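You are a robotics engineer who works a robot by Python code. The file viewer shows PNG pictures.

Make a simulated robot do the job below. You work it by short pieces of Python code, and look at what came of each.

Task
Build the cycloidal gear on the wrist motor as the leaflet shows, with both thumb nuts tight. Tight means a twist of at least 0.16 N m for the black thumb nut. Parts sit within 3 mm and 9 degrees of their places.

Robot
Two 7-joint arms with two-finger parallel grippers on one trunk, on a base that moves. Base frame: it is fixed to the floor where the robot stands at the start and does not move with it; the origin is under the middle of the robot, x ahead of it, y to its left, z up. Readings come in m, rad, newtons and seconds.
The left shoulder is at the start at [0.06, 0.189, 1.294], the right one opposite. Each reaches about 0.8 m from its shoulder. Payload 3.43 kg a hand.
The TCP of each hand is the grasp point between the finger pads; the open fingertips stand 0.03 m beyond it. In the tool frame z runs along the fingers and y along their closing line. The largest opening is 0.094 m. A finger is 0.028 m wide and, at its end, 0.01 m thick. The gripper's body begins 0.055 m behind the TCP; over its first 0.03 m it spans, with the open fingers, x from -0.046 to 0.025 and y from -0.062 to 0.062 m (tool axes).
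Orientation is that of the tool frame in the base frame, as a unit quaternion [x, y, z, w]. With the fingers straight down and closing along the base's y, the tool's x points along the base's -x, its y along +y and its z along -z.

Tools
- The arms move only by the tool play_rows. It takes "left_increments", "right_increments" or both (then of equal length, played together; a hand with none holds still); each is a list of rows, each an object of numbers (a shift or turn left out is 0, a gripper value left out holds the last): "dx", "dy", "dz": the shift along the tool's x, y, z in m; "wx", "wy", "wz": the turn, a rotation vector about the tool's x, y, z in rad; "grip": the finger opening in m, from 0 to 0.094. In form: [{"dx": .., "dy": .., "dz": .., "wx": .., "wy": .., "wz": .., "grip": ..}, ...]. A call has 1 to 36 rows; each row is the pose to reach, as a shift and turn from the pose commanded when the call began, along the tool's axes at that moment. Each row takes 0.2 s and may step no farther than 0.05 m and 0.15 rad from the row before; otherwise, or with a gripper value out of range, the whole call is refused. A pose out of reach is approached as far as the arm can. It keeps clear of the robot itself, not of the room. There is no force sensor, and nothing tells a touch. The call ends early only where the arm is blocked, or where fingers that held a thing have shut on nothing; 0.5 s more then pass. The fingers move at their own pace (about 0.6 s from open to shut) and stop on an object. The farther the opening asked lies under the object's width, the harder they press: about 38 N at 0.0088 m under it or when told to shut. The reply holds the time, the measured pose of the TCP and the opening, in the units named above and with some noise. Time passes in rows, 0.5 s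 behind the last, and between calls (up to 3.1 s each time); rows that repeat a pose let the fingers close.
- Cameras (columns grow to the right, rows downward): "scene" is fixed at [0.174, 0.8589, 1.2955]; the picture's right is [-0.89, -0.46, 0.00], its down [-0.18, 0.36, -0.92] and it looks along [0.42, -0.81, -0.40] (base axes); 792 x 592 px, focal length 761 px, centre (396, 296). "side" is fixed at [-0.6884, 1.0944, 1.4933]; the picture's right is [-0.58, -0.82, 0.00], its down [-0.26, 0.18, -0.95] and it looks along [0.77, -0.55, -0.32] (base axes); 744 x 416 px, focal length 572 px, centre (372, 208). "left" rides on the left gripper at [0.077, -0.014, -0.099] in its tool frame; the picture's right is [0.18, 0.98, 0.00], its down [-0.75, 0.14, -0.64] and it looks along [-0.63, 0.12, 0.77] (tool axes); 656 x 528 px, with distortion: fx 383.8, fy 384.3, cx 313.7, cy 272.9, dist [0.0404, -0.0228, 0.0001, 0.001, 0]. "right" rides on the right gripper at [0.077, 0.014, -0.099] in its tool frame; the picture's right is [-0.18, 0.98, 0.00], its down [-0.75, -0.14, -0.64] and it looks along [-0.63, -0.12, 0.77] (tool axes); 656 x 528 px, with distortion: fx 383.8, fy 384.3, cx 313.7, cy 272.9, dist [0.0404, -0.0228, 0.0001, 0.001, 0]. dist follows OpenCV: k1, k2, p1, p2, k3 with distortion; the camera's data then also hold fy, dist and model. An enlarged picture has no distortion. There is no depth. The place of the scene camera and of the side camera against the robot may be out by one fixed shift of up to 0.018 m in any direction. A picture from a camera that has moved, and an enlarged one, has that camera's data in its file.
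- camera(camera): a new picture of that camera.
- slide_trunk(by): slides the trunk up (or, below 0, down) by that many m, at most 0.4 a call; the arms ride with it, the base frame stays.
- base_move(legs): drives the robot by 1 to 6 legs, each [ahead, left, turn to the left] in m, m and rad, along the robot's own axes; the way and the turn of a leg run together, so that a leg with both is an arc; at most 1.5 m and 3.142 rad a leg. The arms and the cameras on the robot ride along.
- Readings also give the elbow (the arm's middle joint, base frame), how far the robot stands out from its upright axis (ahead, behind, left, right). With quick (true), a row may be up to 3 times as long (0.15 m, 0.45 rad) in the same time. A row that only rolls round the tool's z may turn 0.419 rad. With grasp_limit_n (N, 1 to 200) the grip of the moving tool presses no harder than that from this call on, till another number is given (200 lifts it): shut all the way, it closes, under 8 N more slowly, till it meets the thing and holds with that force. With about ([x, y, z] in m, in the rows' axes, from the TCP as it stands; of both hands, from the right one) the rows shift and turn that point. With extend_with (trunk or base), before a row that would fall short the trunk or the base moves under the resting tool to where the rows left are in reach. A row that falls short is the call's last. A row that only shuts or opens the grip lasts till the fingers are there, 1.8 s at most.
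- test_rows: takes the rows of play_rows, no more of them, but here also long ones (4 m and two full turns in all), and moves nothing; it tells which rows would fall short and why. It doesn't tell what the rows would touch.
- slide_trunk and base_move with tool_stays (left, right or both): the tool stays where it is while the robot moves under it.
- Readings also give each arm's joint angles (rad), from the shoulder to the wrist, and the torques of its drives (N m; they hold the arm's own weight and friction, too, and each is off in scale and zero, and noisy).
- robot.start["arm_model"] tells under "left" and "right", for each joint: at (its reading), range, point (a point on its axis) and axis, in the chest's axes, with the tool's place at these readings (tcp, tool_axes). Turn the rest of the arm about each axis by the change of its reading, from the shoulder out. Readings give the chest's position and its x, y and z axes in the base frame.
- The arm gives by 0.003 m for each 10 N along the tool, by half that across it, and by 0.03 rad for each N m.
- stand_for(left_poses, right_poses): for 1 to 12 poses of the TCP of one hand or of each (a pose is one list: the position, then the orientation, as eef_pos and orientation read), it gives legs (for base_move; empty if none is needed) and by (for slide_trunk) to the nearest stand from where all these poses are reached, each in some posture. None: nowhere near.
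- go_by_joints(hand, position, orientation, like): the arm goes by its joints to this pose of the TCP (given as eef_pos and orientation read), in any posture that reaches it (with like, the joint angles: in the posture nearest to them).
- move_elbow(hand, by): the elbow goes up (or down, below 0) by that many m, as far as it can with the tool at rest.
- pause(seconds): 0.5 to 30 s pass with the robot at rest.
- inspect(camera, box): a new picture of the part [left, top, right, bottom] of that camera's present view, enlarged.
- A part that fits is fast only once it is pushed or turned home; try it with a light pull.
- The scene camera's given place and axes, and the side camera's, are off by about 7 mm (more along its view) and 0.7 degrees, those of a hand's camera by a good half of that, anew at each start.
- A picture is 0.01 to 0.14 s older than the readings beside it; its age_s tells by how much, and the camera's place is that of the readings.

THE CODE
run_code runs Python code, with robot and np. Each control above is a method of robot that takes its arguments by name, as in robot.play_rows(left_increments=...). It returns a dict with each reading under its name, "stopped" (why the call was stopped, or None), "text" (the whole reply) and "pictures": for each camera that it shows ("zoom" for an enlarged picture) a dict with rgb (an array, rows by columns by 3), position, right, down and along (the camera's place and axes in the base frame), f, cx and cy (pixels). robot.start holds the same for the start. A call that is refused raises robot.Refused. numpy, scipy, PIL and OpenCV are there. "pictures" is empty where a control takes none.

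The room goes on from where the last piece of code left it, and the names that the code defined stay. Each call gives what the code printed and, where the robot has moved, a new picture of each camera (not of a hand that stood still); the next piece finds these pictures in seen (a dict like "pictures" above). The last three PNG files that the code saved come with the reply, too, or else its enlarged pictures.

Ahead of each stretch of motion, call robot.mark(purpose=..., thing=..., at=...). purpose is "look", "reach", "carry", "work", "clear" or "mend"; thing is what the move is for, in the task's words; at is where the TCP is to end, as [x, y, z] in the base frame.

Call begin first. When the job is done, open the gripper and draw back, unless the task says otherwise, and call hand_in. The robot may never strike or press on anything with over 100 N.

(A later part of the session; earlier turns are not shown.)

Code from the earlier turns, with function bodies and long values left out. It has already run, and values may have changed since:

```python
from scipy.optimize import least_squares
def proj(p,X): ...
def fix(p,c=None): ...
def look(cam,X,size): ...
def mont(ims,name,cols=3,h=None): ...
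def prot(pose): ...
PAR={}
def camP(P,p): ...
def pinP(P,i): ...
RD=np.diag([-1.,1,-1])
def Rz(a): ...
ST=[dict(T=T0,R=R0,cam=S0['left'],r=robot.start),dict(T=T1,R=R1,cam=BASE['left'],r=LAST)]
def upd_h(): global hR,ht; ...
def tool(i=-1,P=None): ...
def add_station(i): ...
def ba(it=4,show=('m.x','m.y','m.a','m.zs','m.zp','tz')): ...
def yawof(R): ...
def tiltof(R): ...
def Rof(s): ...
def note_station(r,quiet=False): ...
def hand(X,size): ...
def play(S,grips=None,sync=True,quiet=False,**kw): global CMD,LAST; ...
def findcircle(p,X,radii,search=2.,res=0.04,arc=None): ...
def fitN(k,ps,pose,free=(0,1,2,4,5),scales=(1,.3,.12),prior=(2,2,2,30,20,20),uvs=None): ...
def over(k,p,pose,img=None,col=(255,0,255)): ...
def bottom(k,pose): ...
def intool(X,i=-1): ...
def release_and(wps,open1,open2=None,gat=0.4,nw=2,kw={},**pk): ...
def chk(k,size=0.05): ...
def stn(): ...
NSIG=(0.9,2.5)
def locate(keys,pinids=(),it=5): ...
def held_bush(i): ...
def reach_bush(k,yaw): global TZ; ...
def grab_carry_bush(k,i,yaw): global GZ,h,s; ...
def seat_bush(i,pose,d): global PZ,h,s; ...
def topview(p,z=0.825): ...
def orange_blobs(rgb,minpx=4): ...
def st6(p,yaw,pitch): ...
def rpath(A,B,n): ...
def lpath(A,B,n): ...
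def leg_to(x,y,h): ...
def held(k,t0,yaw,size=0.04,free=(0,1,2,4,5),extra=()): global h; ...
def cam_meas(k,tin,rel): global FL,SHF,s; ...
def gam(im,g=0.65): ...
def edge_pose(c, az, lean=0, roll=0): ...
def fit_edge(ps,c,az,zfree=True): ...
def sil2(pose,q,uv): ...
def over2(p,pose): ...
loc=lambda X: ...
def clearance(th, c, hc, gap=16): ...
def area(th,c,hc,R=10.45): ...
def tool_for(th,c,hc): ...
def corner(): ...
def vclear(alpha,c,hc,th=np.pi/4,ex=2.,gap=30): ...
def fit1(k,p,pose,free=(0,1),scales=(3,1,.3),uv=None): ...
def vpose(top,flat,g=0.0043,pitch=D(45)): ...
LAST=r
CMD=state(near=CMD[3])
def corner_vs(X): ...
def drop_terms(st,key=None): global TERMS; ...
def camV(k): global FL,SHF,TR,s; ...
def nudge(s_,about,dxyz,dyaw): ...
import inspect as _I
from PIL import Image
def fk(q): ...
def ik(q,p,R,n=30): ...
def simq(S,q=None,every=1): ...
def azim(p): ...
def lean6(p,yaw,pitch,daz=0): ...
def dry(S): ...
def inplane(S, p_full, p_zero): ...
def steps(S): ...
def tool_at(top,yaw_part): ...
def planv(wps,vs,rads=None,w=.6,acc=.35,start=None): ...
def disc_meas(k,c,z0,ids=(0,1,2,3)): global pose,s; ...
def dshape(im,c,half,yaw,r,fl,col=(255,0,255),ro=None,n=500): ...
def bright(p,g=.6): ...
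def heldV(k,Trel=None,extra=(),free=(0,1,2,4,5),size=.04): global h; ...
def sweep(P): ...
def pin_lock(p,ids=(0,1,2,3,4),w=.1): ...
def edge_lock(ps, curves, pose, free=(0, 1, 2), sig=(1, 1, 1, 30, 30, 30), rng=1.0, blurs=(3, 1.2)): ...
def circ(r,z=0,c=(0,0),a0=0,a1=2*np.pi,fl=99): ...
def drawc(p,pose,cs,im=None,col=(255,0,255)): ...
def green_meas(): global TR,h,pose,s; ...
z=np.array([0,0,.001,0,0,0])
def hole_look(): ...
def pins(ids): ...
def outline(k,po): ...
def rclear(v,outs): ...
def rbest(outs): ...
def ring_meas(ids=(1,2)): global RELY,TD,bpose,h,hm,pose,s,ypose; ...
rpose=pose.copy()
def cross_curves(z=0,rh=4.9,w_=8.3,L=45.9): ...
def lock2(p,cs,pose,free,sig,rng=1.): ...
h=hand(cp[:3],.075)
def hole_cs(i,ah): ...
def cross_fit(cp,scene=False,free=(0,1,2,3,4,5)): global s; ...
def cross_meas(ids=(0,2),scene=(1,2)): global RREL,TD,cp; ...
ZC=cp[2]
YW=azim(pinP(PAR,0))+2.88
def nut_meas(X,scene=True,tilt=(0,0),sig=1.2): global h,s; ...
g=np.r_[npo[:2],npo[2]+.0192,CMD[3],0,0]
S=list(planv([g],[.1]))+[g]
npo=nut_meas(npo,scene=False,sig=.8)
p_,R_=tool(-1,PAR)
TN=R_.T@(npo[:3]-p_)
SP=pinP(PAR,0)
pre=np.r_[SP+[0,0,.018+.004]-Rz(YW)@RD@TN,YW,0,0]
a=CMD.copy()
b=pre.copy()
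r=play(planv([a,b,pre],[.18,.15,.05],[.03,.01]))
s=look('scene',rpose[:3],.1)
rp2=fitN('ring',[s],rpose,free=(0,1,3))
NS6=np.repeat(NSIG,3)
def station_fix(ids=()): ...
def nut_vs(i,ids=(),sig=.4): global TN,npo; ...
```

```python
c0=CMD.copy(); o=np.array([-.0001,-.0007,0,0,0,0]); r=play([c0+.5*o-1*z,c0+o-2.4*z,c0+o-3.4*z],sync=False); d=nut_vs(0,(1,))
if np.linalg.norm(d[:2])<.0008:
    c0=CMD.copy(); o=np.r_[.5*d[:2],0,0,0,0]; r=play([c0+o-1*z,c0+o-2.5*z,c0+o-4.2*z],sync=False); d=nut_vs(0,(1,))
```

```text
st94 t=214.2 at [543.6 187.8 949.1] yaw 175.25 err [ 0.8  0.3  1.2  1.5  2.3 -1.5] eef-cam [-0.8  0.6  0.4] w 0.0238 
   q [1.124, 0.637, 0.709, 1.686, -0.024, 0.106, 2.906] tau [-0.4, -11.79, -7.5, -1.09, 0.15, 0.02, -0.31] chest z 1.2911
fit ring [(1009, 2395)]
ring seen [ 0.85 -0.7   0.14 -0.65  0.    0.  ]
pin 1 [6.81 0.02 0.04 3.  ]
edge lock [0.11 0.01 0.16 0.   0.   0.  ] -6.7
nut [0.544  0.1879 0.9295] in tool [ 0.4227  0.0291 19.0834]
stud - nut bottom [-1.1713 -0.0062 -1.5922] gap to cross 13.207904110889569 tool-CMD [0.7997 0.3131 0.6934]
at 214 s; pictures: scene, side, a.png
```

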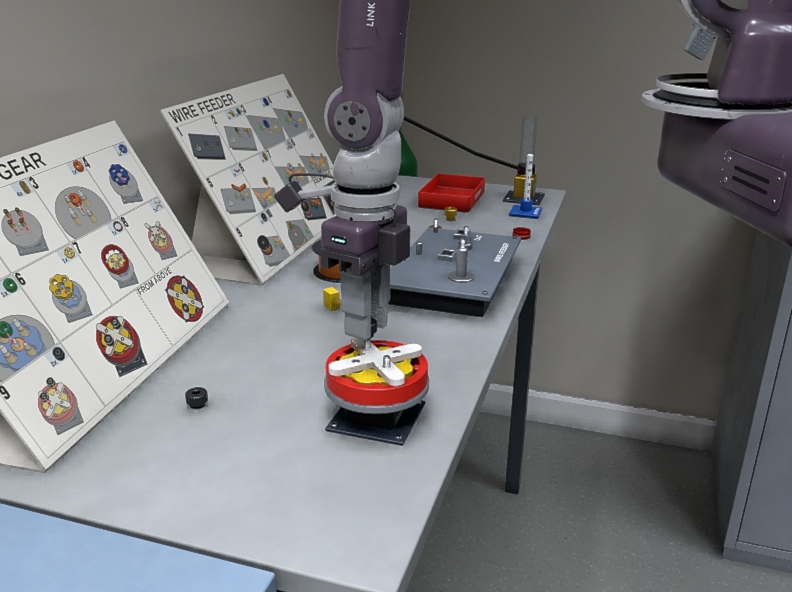

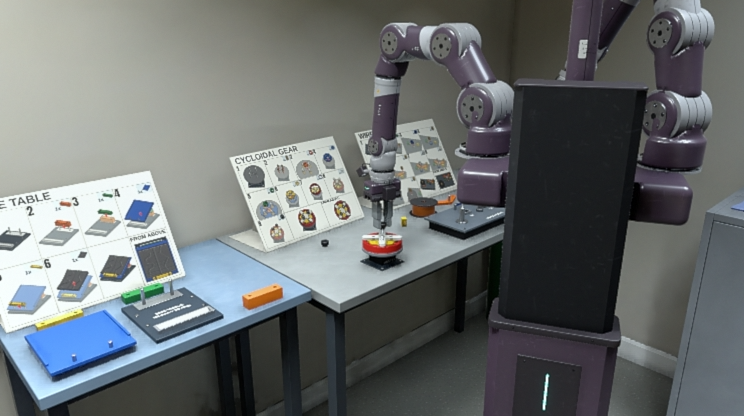

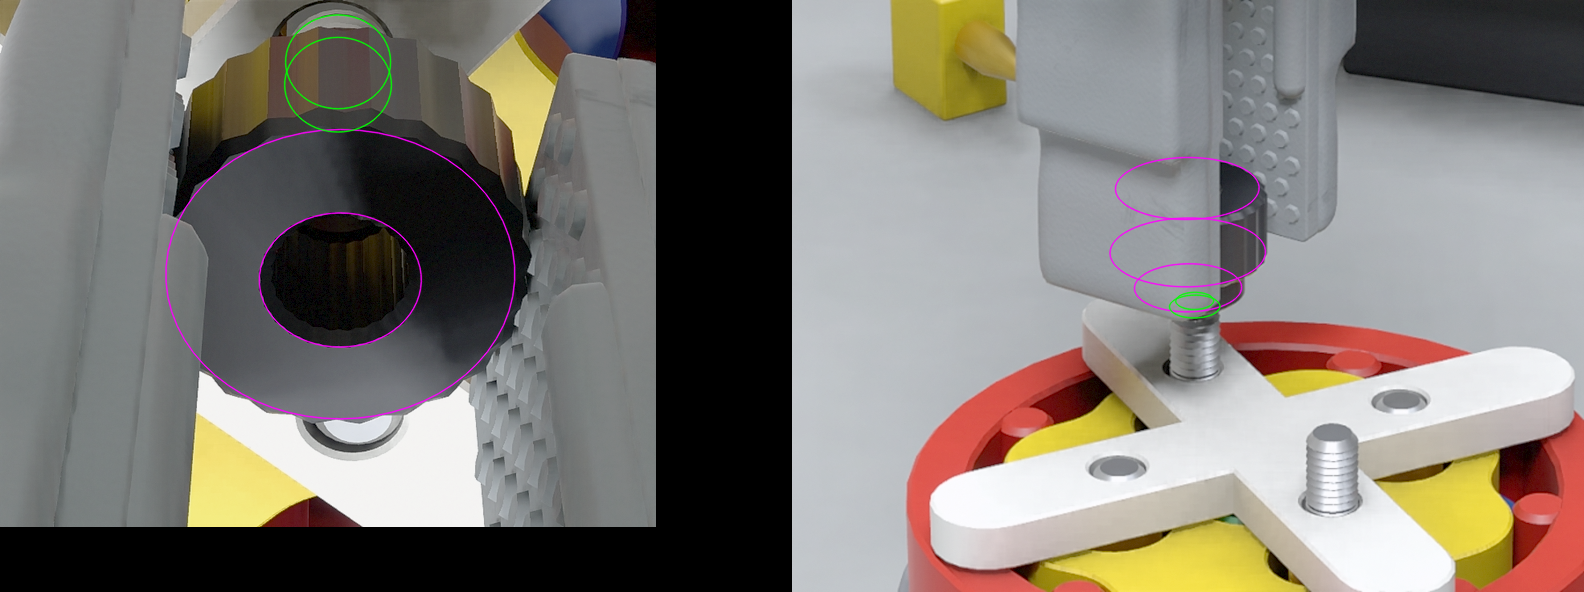

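```python
TN=np.array([.15,.06,19.4])*1e-3
c0=CMD.copy(); o=np.array([-.00065,0,0,0,0,0]); r=play([c0+o-.5*z,c0+o-1.8*z,c0+o-3.4*z,c0+o-5*z],sync=False); d=nut_vs(0,(1,),sig=.25)
```

```text
st95 t=215.1 at [543.  187.6 943.2] yaw 175.22 err [ 0.9  0.   0.3  0.9  2.2 -2. ] eef-cam [-1.1  1.1  0.1] w 0.0238 
   q [1.122, 0.651, 0.714, 1.677, -0.026, 0.096, 2.909] tau [-0.87, -12.53, -7.09, -0.91, 0.1, -0.08, -0.26] chest z 1.2911
fit ring [(980, 2026)]
ring seen [ 1.19 -1.54 -0.91 -1.04  0.    0.  ]
pin 1 [ 6.44  0.04 -0.02  3.  ]
edge lock [0.06 0.   0.03 0.   0.   0.  ] -6.7
nut [0.5431 0.1879 0.9246] in tool [ 0.2049  0.0547 19.3714]
stud - nut bottom [-0.3322 -0.0232  3.3051] gap to cross 8.310638619923871 tool-CMD [0.8163 0.3202 1.0844]
at 215 s; pictures: scene, left, side, a.png
```

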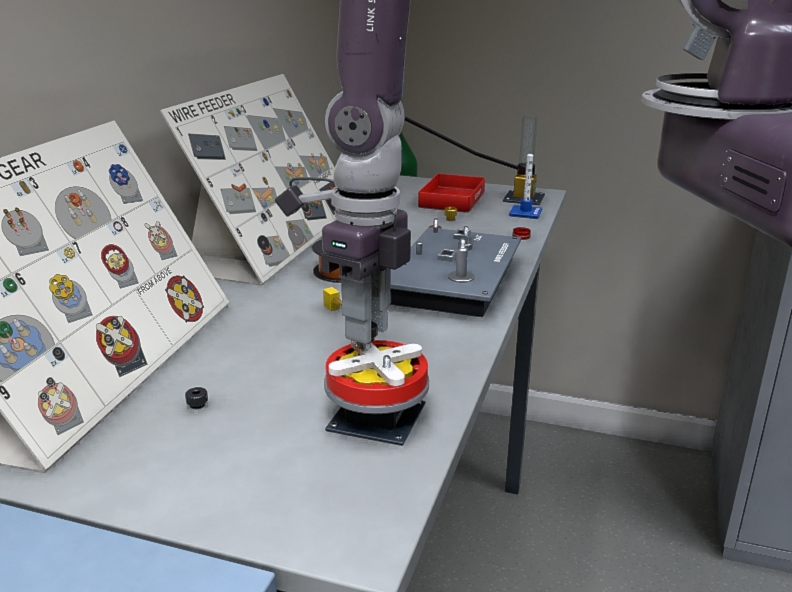

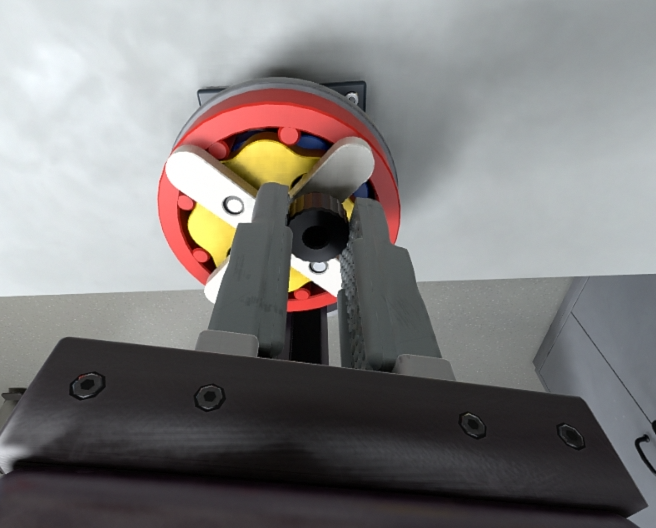

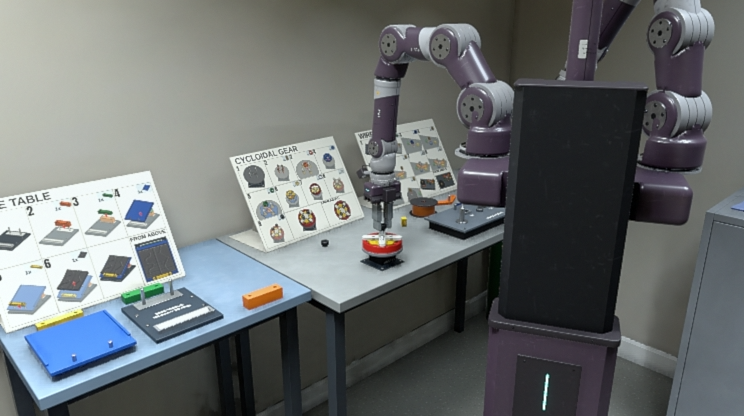

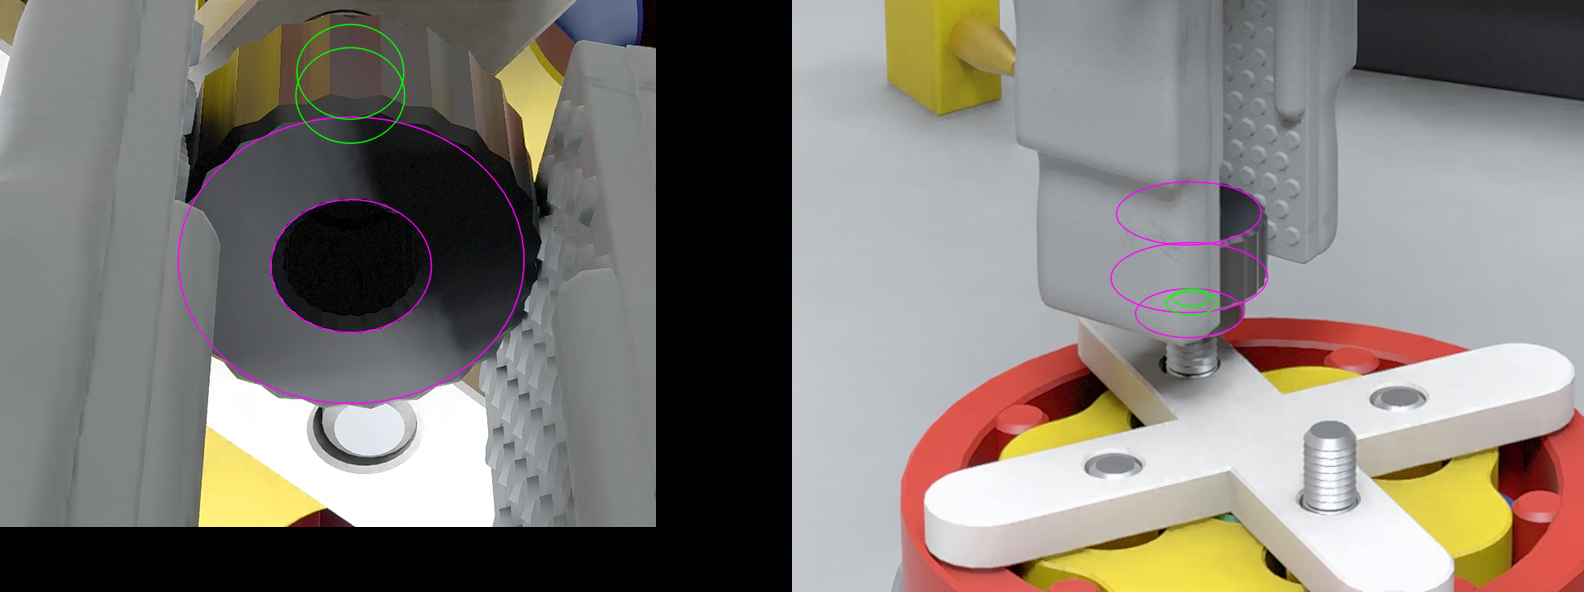

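```python
c0=CMD.copy(); o=np.array([-.0001,0,0,0,0,0]); r=play([c0+o-1*z,c0+o-2.5*z,c0+o-4*z],sync=False); d=nut_vs(0,(1,3),sig=.25)
```

```text
st96 t=215.9 at [542.4 187.6 941. ] yaw 175.31 err [ 0.4  0.   2.1  2.5  3.2 -2.9] eef-cam [-0.1  0.   0.2] w 0.0237 
   q [1.122, 0.66, 0.716, 1.67, -0.028, 0.091, 2.909] tau [-1.11, -10.11, -6.06, -0.34, 0.14, 0.18, -0.27] chest z 1.2912
fit ring [(993, 2409)]
ring seen [ 0.1  -0.24  0.03 -0.78  0.    0.  ]
pin 1 [ 6.68  0.   -0.02  3.  ]
pin 3 [ 5.35  0.08 -0.08  3.  ]
edge lock [0.19 0.04 0.   0.   0.   0.  ] -6.5
nut [0.5428 0.1878 0.9215] in tool [ 0.3898 -0.0037 19.3685]
stud - nut bottom [ 0.0177 -0.0036  6.4545] gap to cross 5.161101737677365 tool-CMD [0.3461 0.2436 1.9311]
at 216 s; pictures: scene, side, a.png
```

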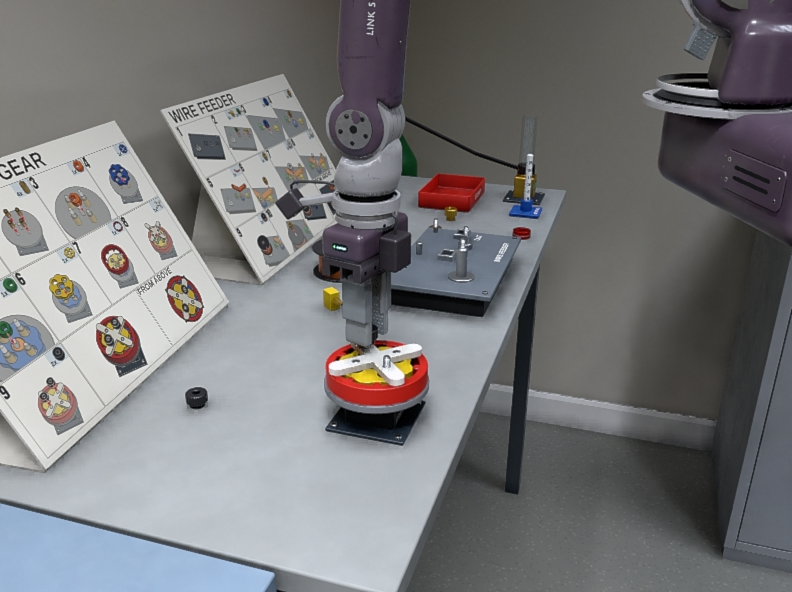

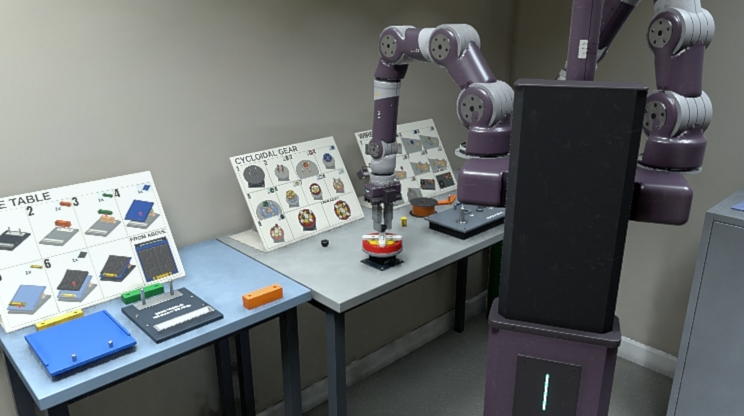

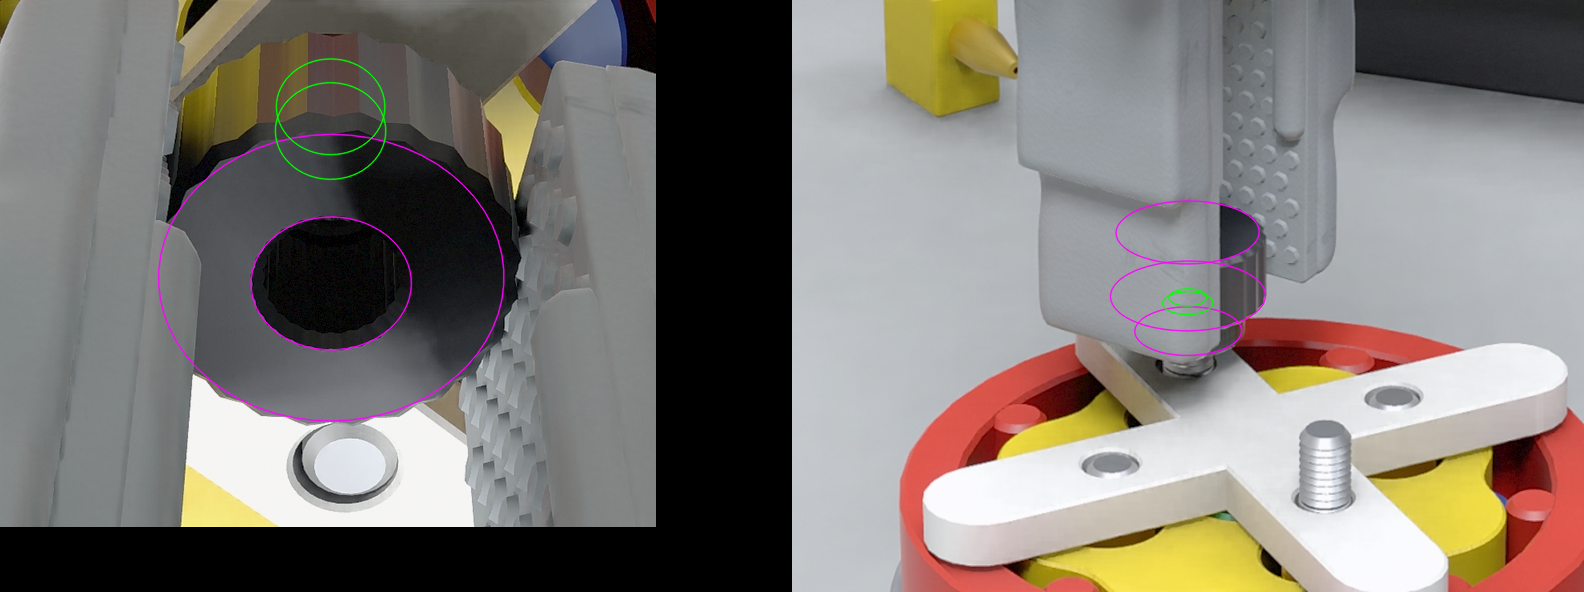

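```python
def roll(ang,dz=0.,dxy=(0,0),grips=None,pre=0,post=0,step=.41,**kw):
    # ang>0: clockwise seen from above; dz>0: down
    global CMD,LAST
    n=1
    while True:
        w=np.ones(n); w[0]=w[-1]=.55 if n>2 else 1
        if abs(ang)/w.sum()<=step: break
        n+=1
    u=np.r_[np.zeros(pre),np.cumsum(w)/w.sum(),np.ones(post)]; dt=Rof(CMD).T@np.r_[dxy,-dz]; rows=[]
    for i,x in enumerate(u):
        rw=dict(dx=float(dt[0]*x),dy=float(dt[1]*x),dz=float(dt[2]*x),wz=float(ang*x))
        for k_,g_ in (grips or {}).items():
            if k_%len(u)==i: rw['grip']=float(g_)
        rows.append(rw)
    r=robot.play_rows(left_increments=rows,**kw); LAST=r; CMD=CMD+np.r_[dxy,-dz,-ang,0,0]
    note_station(r)
    if r['stopped']: print('STOPPED',r['text']); raise RuntimeError('stopped')
    return r
robot.mark(purpose='work',thing='black thumb nut',at=[float(x) for x in CMD[:3]-[0,0,.004]])
r=roll(5.78,.0008); d=nut_vs(0,(1,2,3),sig=.25)
```

```text
st97 t=219.5 at [542.5 188.  939.9] yaw -156.25 err [ 0.5  0.4  1.8 -4.3 -1.1 -4. ] eef-cam [-1.1  0.9  0. ] w 0.023 
   q [1.124, 0.654, 0.724, 1.665, 0.007, 0.091, -2.913] tau [-0.5, -10.42, -6.16, -0.31, 0.09, 0.32, -0.3] chest z 1.2888
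fit ring [(908, 2134)]
ring seen [ 1.27 -0.68  0.2  -0.04  0.    0.  ]
pin 1 [ 5.67  0.02 -0.04  3.  ]
pin 2 [ 5.17 -0.06 -0.06  3.  ]
pin 3 [ 1.85  1.24 -0.68  3.05]
edge lock [ 0.01 -0.07  0.13  0.    0.    0.  ] -9.8
nut [0.5428 0.1878 0.9204] in tool [ 0.3768  0.0632 19.2398]
stud - nut bottom [-0.0494  0.1048  7.5595] gap to cross 4.0562083825486095 tool-CMD [0.3673 0.2079 1.497 ]
at 219 s; pictures: scene, left, side, a.png
```

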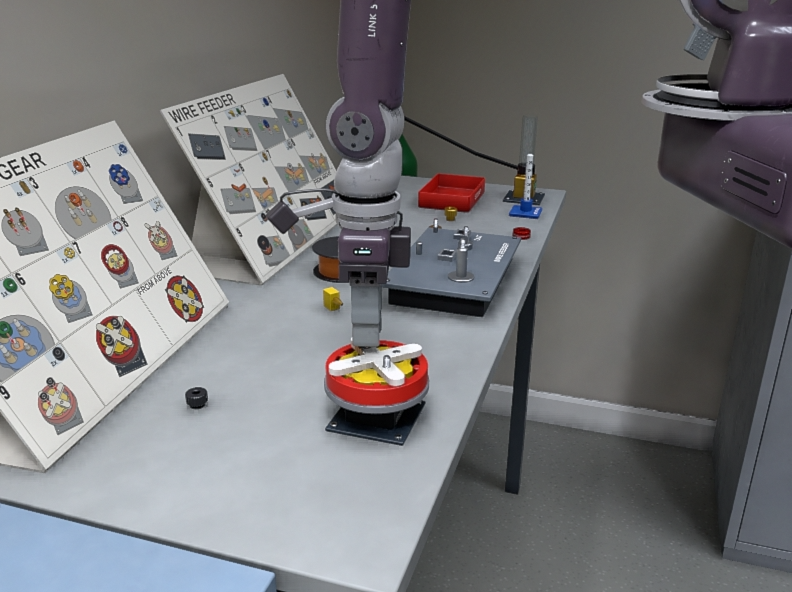

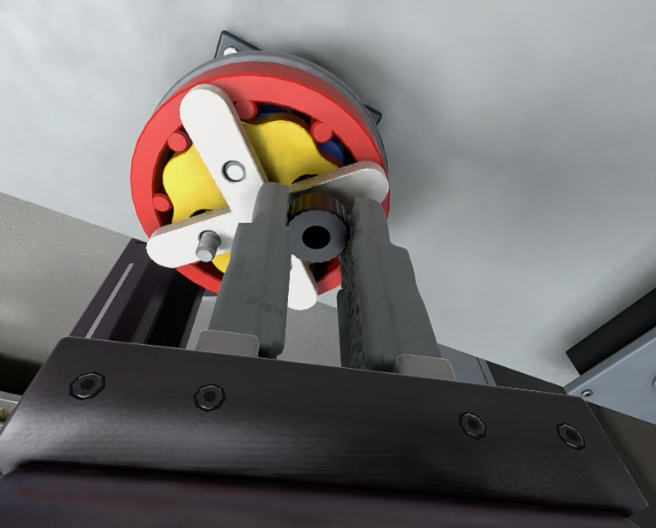

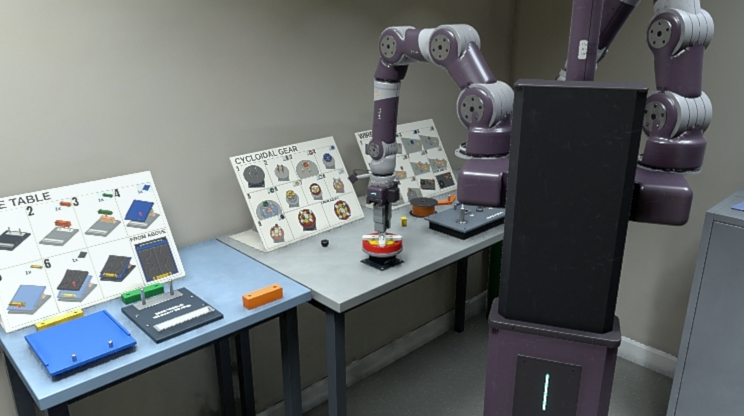

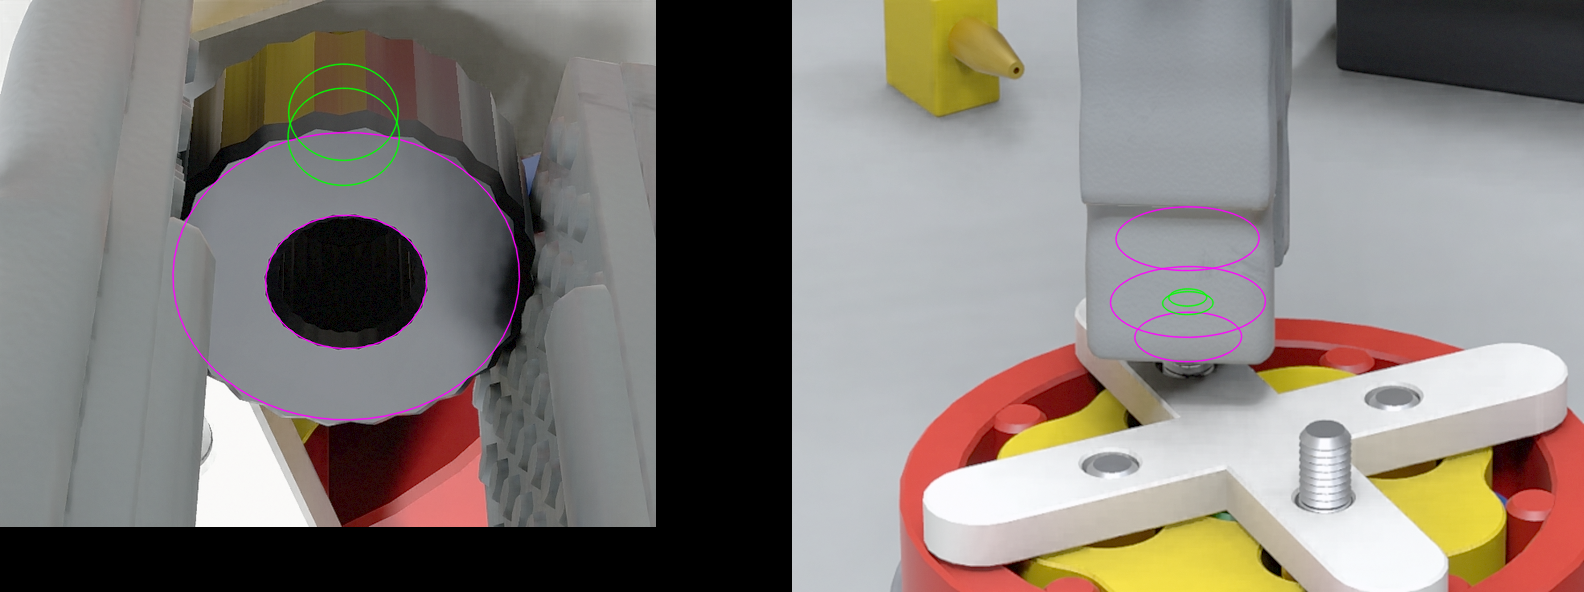

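```python
r=roll(-5.78,-.0009,grips={0:.034},pre=1); d=nut_vs(0,(1,3),sig=.6)
```

```text
st98 t=223.4 at [543.2 187.1 939.9] yaw 175.28 err [ 1.2 -0.5  0.9  2.  -2.4 -4.7] eef-cam [ 0.2  0.2 -0.4] w 0.0335 
   q [1.126, 0.724, 0.606, 1.749, 0.045, 0.058, 2.834] tau [-0.85, -12.19, -7.41, -0.35, 0.12, -0.08, -0.27] chest z 1.289
fit ring [(976, 2093)]
ring seen [ 0.55 -1.65  1.1  -0.53  0.    0.  ]
pin 1 [5.25 0.1  0.   3.  ]
pin 3 [ 5.13  0.04 -0.04  3.  ]
edge lock [ 0.12 -0.41  0.66  0.    0.    0.  ] -7.4
nut [0.543  0.1879 0.9207] in tool [ 0.5332  0.4588 18.5769]
stud - nut bottom [-0.2911  0.0527  7.2029] gap to cross 4.412708247349184 tool-CMD [0.4546 0.8563 0.289 ]
at 223 s; pictures: scene, left, side, a.png
```

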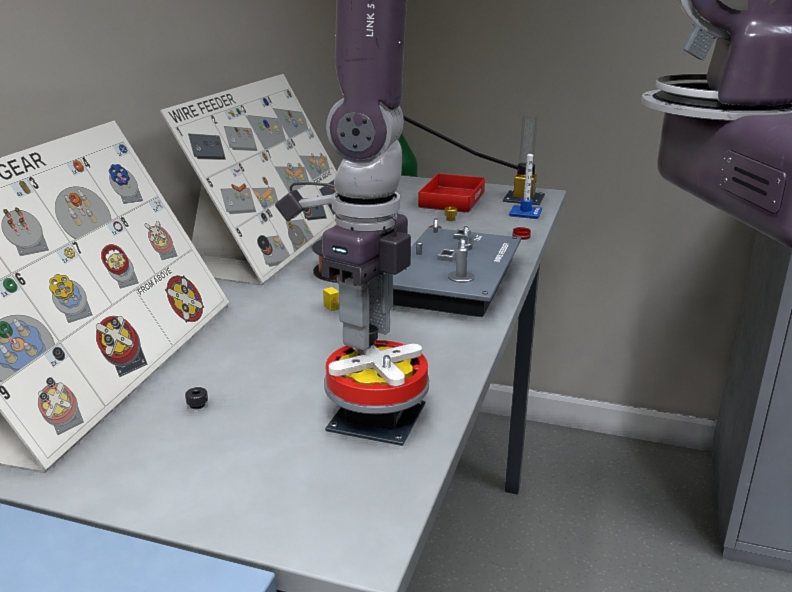

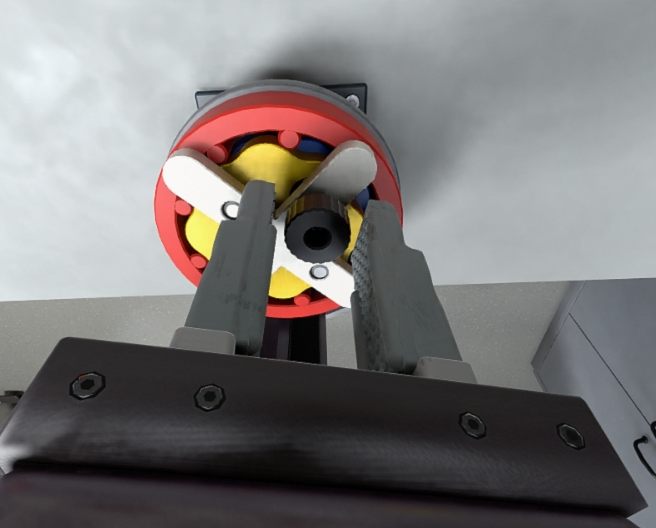

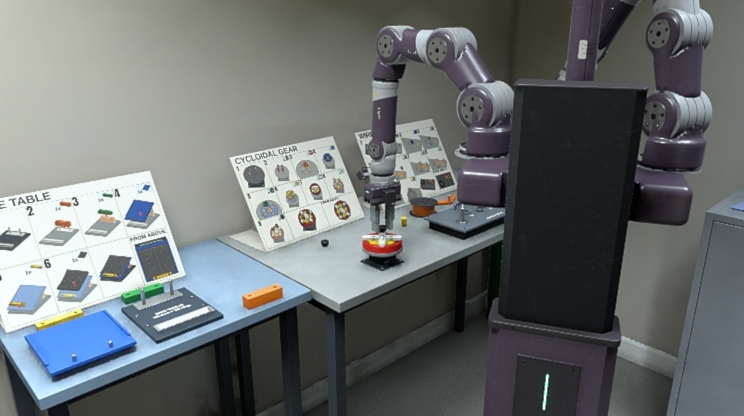

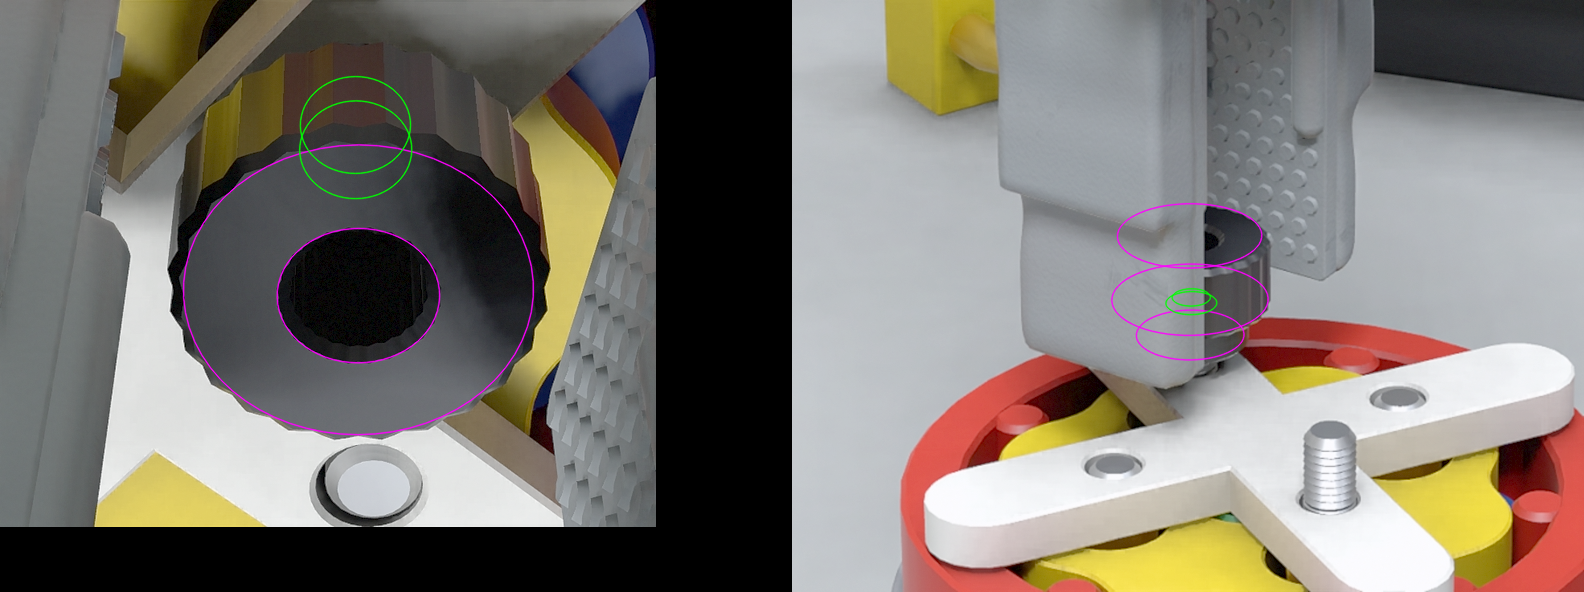

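```python
def okq(r):
    q=r['left_joint angles']; assert abs(q[4])<.25 and abs(q[6])<2.99,q
r=roll(5.78,.00115,dxy=(0,-.0001),grips={0:0.},pre=1); okq(r); d=nut_vs(0,(1,2),sig=.4)
assert abs(r['left_joint torques'][6]+.28)<.13
r=roll(-5.78,0,grips={0:.034},pre=1); okq(r)
r=roll(5.78,.00115,grips={0:0.},pre=1); okq(r); d=nut_vs(0,(1,2),sig=.4)
```

```text
st99 t=228.2 at [542.7 186.6 938.2] yaw -156.21 err [ 0.7 -0.8  0.3 -3.6 -0.2 -0.6] eef-cam [-1.7  0.4 -0.3] w 0.0236 
   q [1.122, 0.7, 0.661, 1.705, -0.003, 0.075, -2.899] tau [-1.26, -14.81, -8.55, -0.73, 0.16, 0.07, -0.24] chest z 1.2897
fit ring [(896, 2143)]
ring seen [ 2.14 -1.4   0.55 -0.18  0.    0.  ]
pin 1 [5.58 0.06 0.02 3.  ]
pin 2 [ 4.97  0.   -0.02  3.  ]
edge lock [0.06 0.5  0.05 0.   0.   0.  ] -10.0
nut [0.543  0.1879 0.9195] in tool [ 0.7912  0.0277 18.5252]
stud - nut bottom [-0.1491  0.0073  8.4828] gap to cross 3.1329954899219636 tool-CMD [0.2719 0.15   0.111 ]
st100 t=232.7 at [543.  187.1 938. ] yaw 175.22 err [ 1.  -0.3  0.1  0.9 -2.5 -6.5] eef-cam [-1.5 -0.1 -0.2] w 0.0334 
   q [1.124, 0.756, 0.56, 1.777, 0.04, 0.042, 2.84] tau [-0.73, -12.43, -6.9, -0.77, 0.14, 0.04, -0.33] chest z 1.2895
st101 t=236.8 at [542.6 187.4 936.4] yaw -156.32 err [ 0.6 -0.1 -0.3 -5.5  4.2 -3.1] eef-cam [ 0.1 -0.7 -0.5] w 0.0235 
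   q [1.121, 0.73, 0.604, 1.745, -0.075, 0.056, -2.827] tau [-1.71, -12.05, -5.97, 0.22, 0.06, 0.48, -0.26] chest z 1.2874
fit ring [(909, 2322)]
ring seen [-0.31  0.43  0.22 -0.93  0.    0.  ]
pin 1 [ 5.55  0.12 -0.14  3.  ]
pin 2 [4.99 0.08 0.08 3.  ]
edge lock [-0.65 -0.24  0.4   0.    0.    0.  ] -9.7
nut [0.543  0.1879 0.9187] in tool [ 0.0984 -0.0172 18.1173]
stud - nut bottom [-0.2172 -0.0485  9.2692] gap to cross 2.34620662472651 tool-CMD [0.8047 0.2547 0.0648]
at 237 s; pictures: scene, left, side, a.png
```

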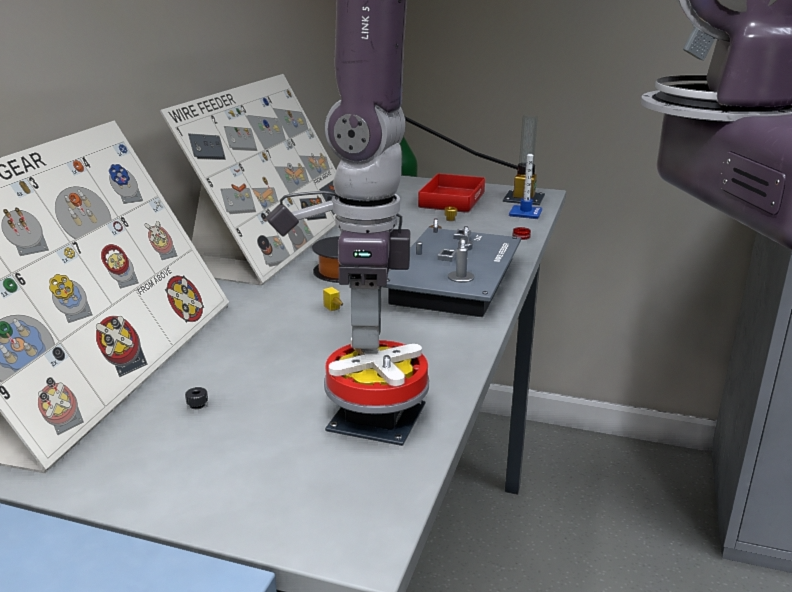

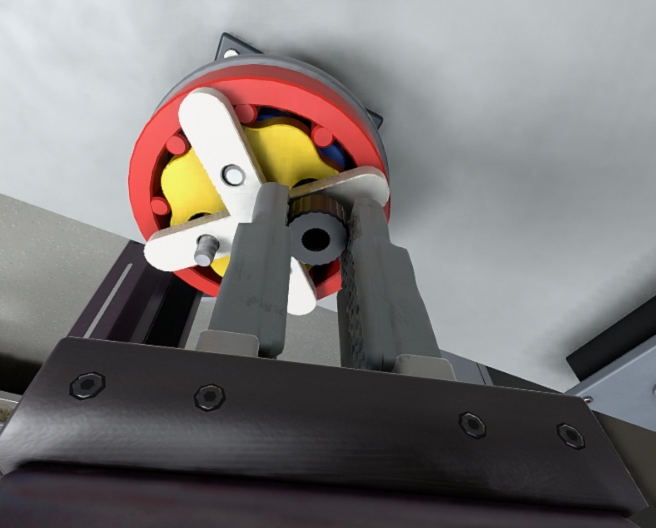

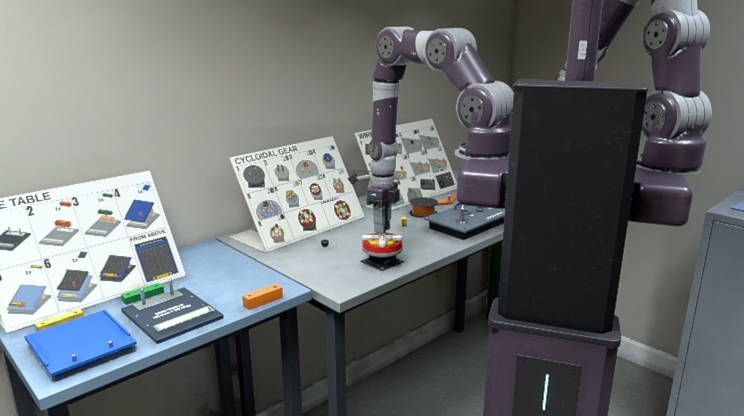

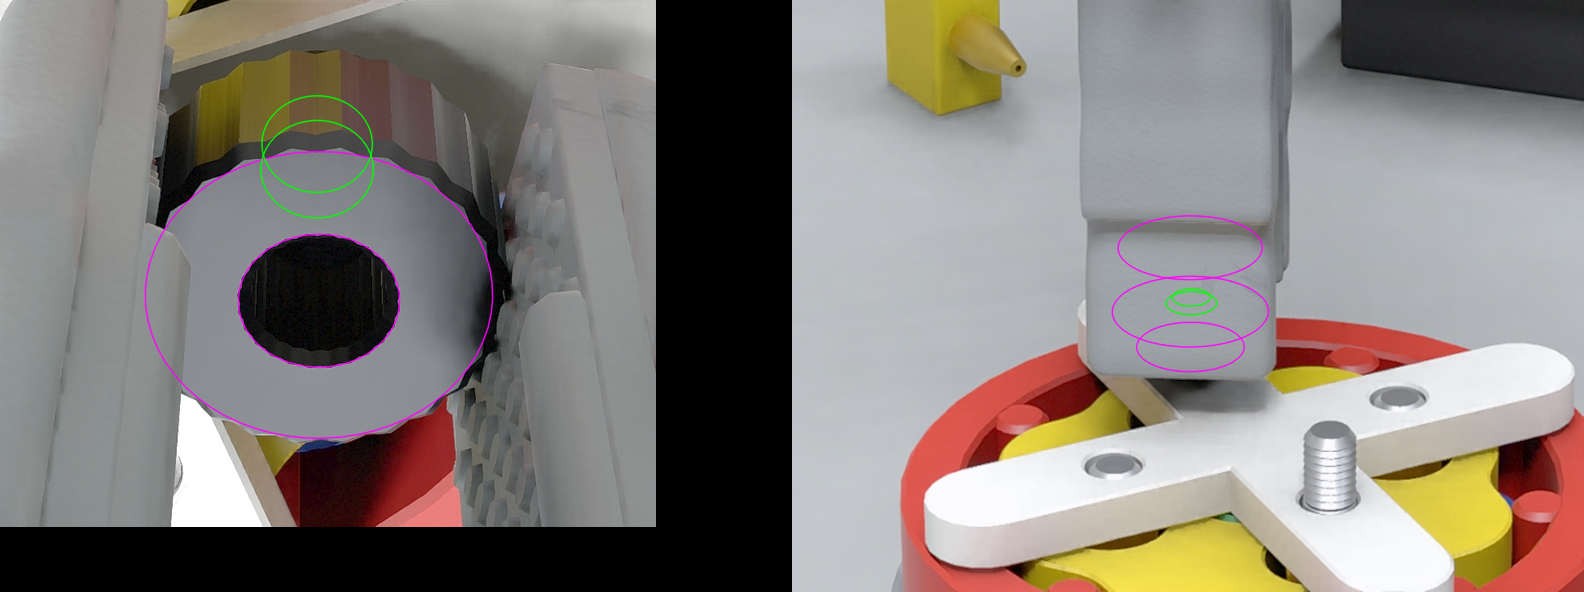

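```python
r=roll(-5.78,-.0004,dxy=(.0002,0),grips={0:.034},pre=1); okq(r)
r=roll(5.78,.00115,grips={0:0.},pre=1); okq(r); d=nut_vs(0,(1,2),sig=.4)
assert abs(r['left_joint torques'][6]+.28)<.13
r=roll(-5.78,0,grips={0:.034},pre=1); okq(r); d=nut_vs(0,(1,3),sig=.6)
def nut_gap(i,z0):
    SP=pinP(PAR,i); s=bright(look('scene',np.r_[SP[:2],ZC+.01],.03)); cs=[circ(5.25),circ(11.3)]
    po=edge_lock([h,s],[cs,cs],np.r_[SP[:2],z0,0,0,0],free=(0,1,2),sig=(.08,.08,1,1,1,1)); print('gap',(po[2]-.018-ZC)*1e3)
    mont([drawc(h,po,cs,h['rgb'].copy()),drawc(s,po,cs,s['rgb'].copy())],'b.png',2); return po
po=nut_gap(0,npo[2])
```

```text
st102 t=240.6 at [543.  187.  937.6] yaw 175.59 err [ 0.8 -0.4  0.4  7.4  0.1 -1.8] eef-cam [ 0.2 -0.5  0.2] w 0.0335 
   q [1.122, 0.902, 0.284, 1.951, 1.922, 0.0, 0.967] tau [-0.8, -12.77, -6.88, -0.12, -0.01, 0.03, -0.34] chest z 1.2881
Traceback (most recent call last):
  File "code144", line 1, in <module>
    r=roll(-5.78,-.0004,dxy=(.0002,0),grips={0:.034},pre=1); okq(r)
                                                             ~~~^^^
  File "code143", line 2, in okq
    q=r['left_joint angles']; assert abs(q[4])<.25 and abs(q[6])<2.99,q
                                     ^^^^^^^^^^^^^^^^^^^^^^^^^^^^^^^^
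AssertionError: [1.122, 0.902, 0.284, 1.951, 1.922, 0.0, 0.967]
at 241 s; pictures: scene, left, side
```

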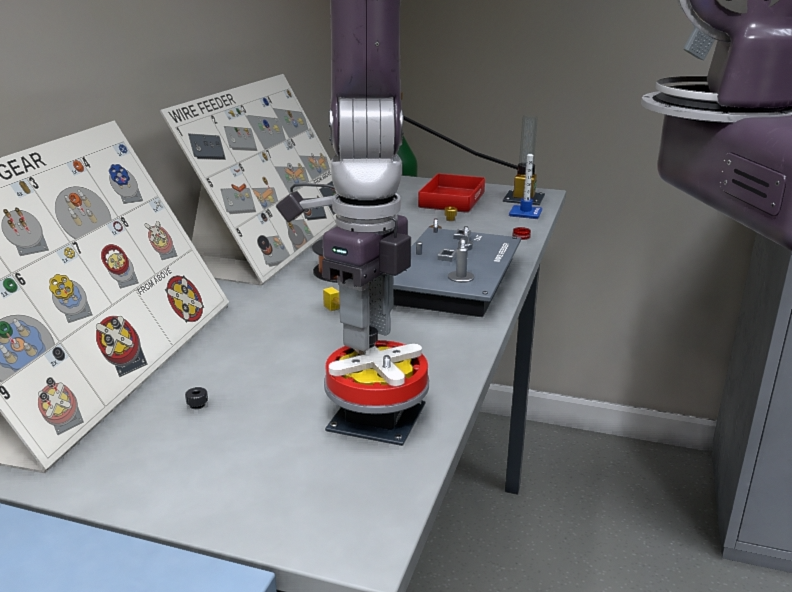

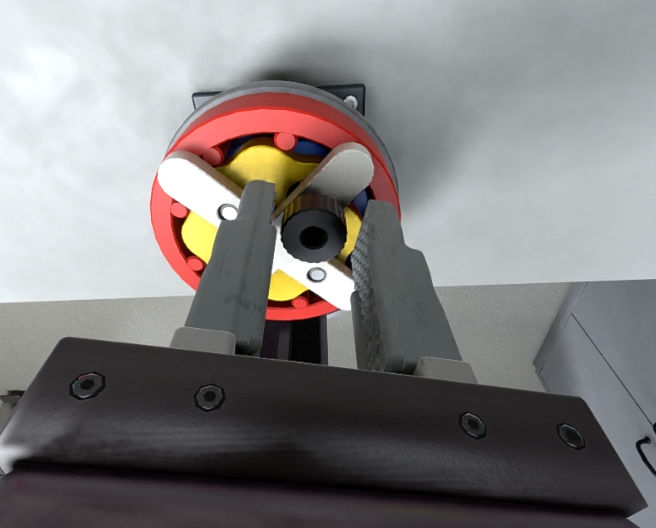

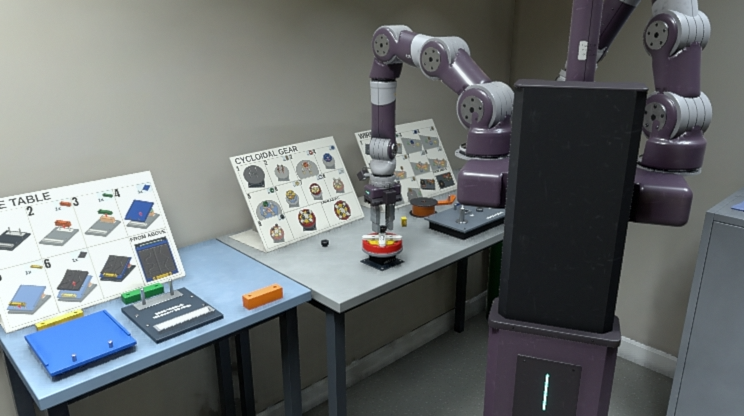

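```python
print(LAST["left joints allow a turn about the tool's z of"])
print(robot.test_rows(left_increments=[dict(dz=float(.0002*a),wz=float(a)) for a in np.arange(1,22)*.4])['text'])
d=nut_vs(0,(1,3),sig=.6)
def nut_gap(i,z0):
    SP=pinP(PAR,i); s=bright(look('scene',np.r_[SP[:2],ZC+.01],.03)); cs=[circ(5.25),circ(11.3)]
    po=edge_lock([h,s],[cs,cs],np.r_[SP[:2],z0,0,0,0],free=(0,1,2),sig=(.08,.08,1,1,1,1)); print('gap',(po[2]-.018-ZC)*1e3)
    mont([drawc(h,po,cs,h['rgb'].copy()),drawc(s,po,cs,s['rgb'].copy())],'b.png',2); return po
po=nut_gap(0,npo[2])
```

```text
[6.283, -2.967]
Traceback (most recent call last):
  File "code145", line 2, in <module>
    print(robot.test_rows(left_increments=[dict(dz=float(.0002*a),wz=float(a)) for a in np.arange(1,22)*.4])['text'])
          ~~~~~~~~~~~~~~~^^^^^^^^^^^^^^^^^^^^^^^^^^^^^^^^^^^^^^^^^^^^^^^^^^^^^^^^^^^^^^^^^^^^^^^^^^^^^^^^^^^
Refused: 7.2 is not a number from -6.98132 to 6.98132
at 241 s; pictures: none, as the robot has not moved
```

```python
print(robot.test_rows(left_increments=[dict(dz=float(.0002*a),wz=float(a)) for a in np.arange(1,18)*.4])['text'])
d=nut_vs(0,(1,3),sig=.6)
def nut_gap(i,z0):
    SP=pinP(PAR,i); s=bright(look('scene',np.r_[SP[:2],ZC+.01],.03)); cs=[circ(5.25),circ(11.3)]
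    po=edge_lock([h,s],[cs,cs],np.r_[SP[:2],z0,0,0,0],free=(0,1,2),sig=(.08,.08,1,1,1,1)); print('gap',(po[2]-.018-ZC)*1e3)
    mont([drawc(h,po,cs,h['rgb'].copy()),drawc(s,po,cs,s['rgb'].copy())],'b.png',2); return po
po=nut_gap(0,npo[2])
```

```text
every row is in reach
fit ring [(927, 2043)]
ring seen [0.05 0.37 0.08 0.46 0.   0.  ]
pin 1 [6.64 0.02 0.1  3.  ]
pin 3 [ 4.92  0.2  -0.04  3.  ]
edge lock [0.76 0.89 0.04 0.   0.   0.  ] -8.0
nut [0.5436 0.1881 0.9192] in tool [ 0.782  -0.9625 18.0759]
stud - nut bottom [-0.8346 -0.1722  8.7531] gap to cross 2.8627272018291183 tool-CMD [ 0.5477 -0.2288  0.1403]
edge lock [ 0.04  0.08 -1.09  0.    0.    0.  ] -12.2
gap 1.7727584473347102
at 241 s; pictures: scene, side, a.png, b.png
```

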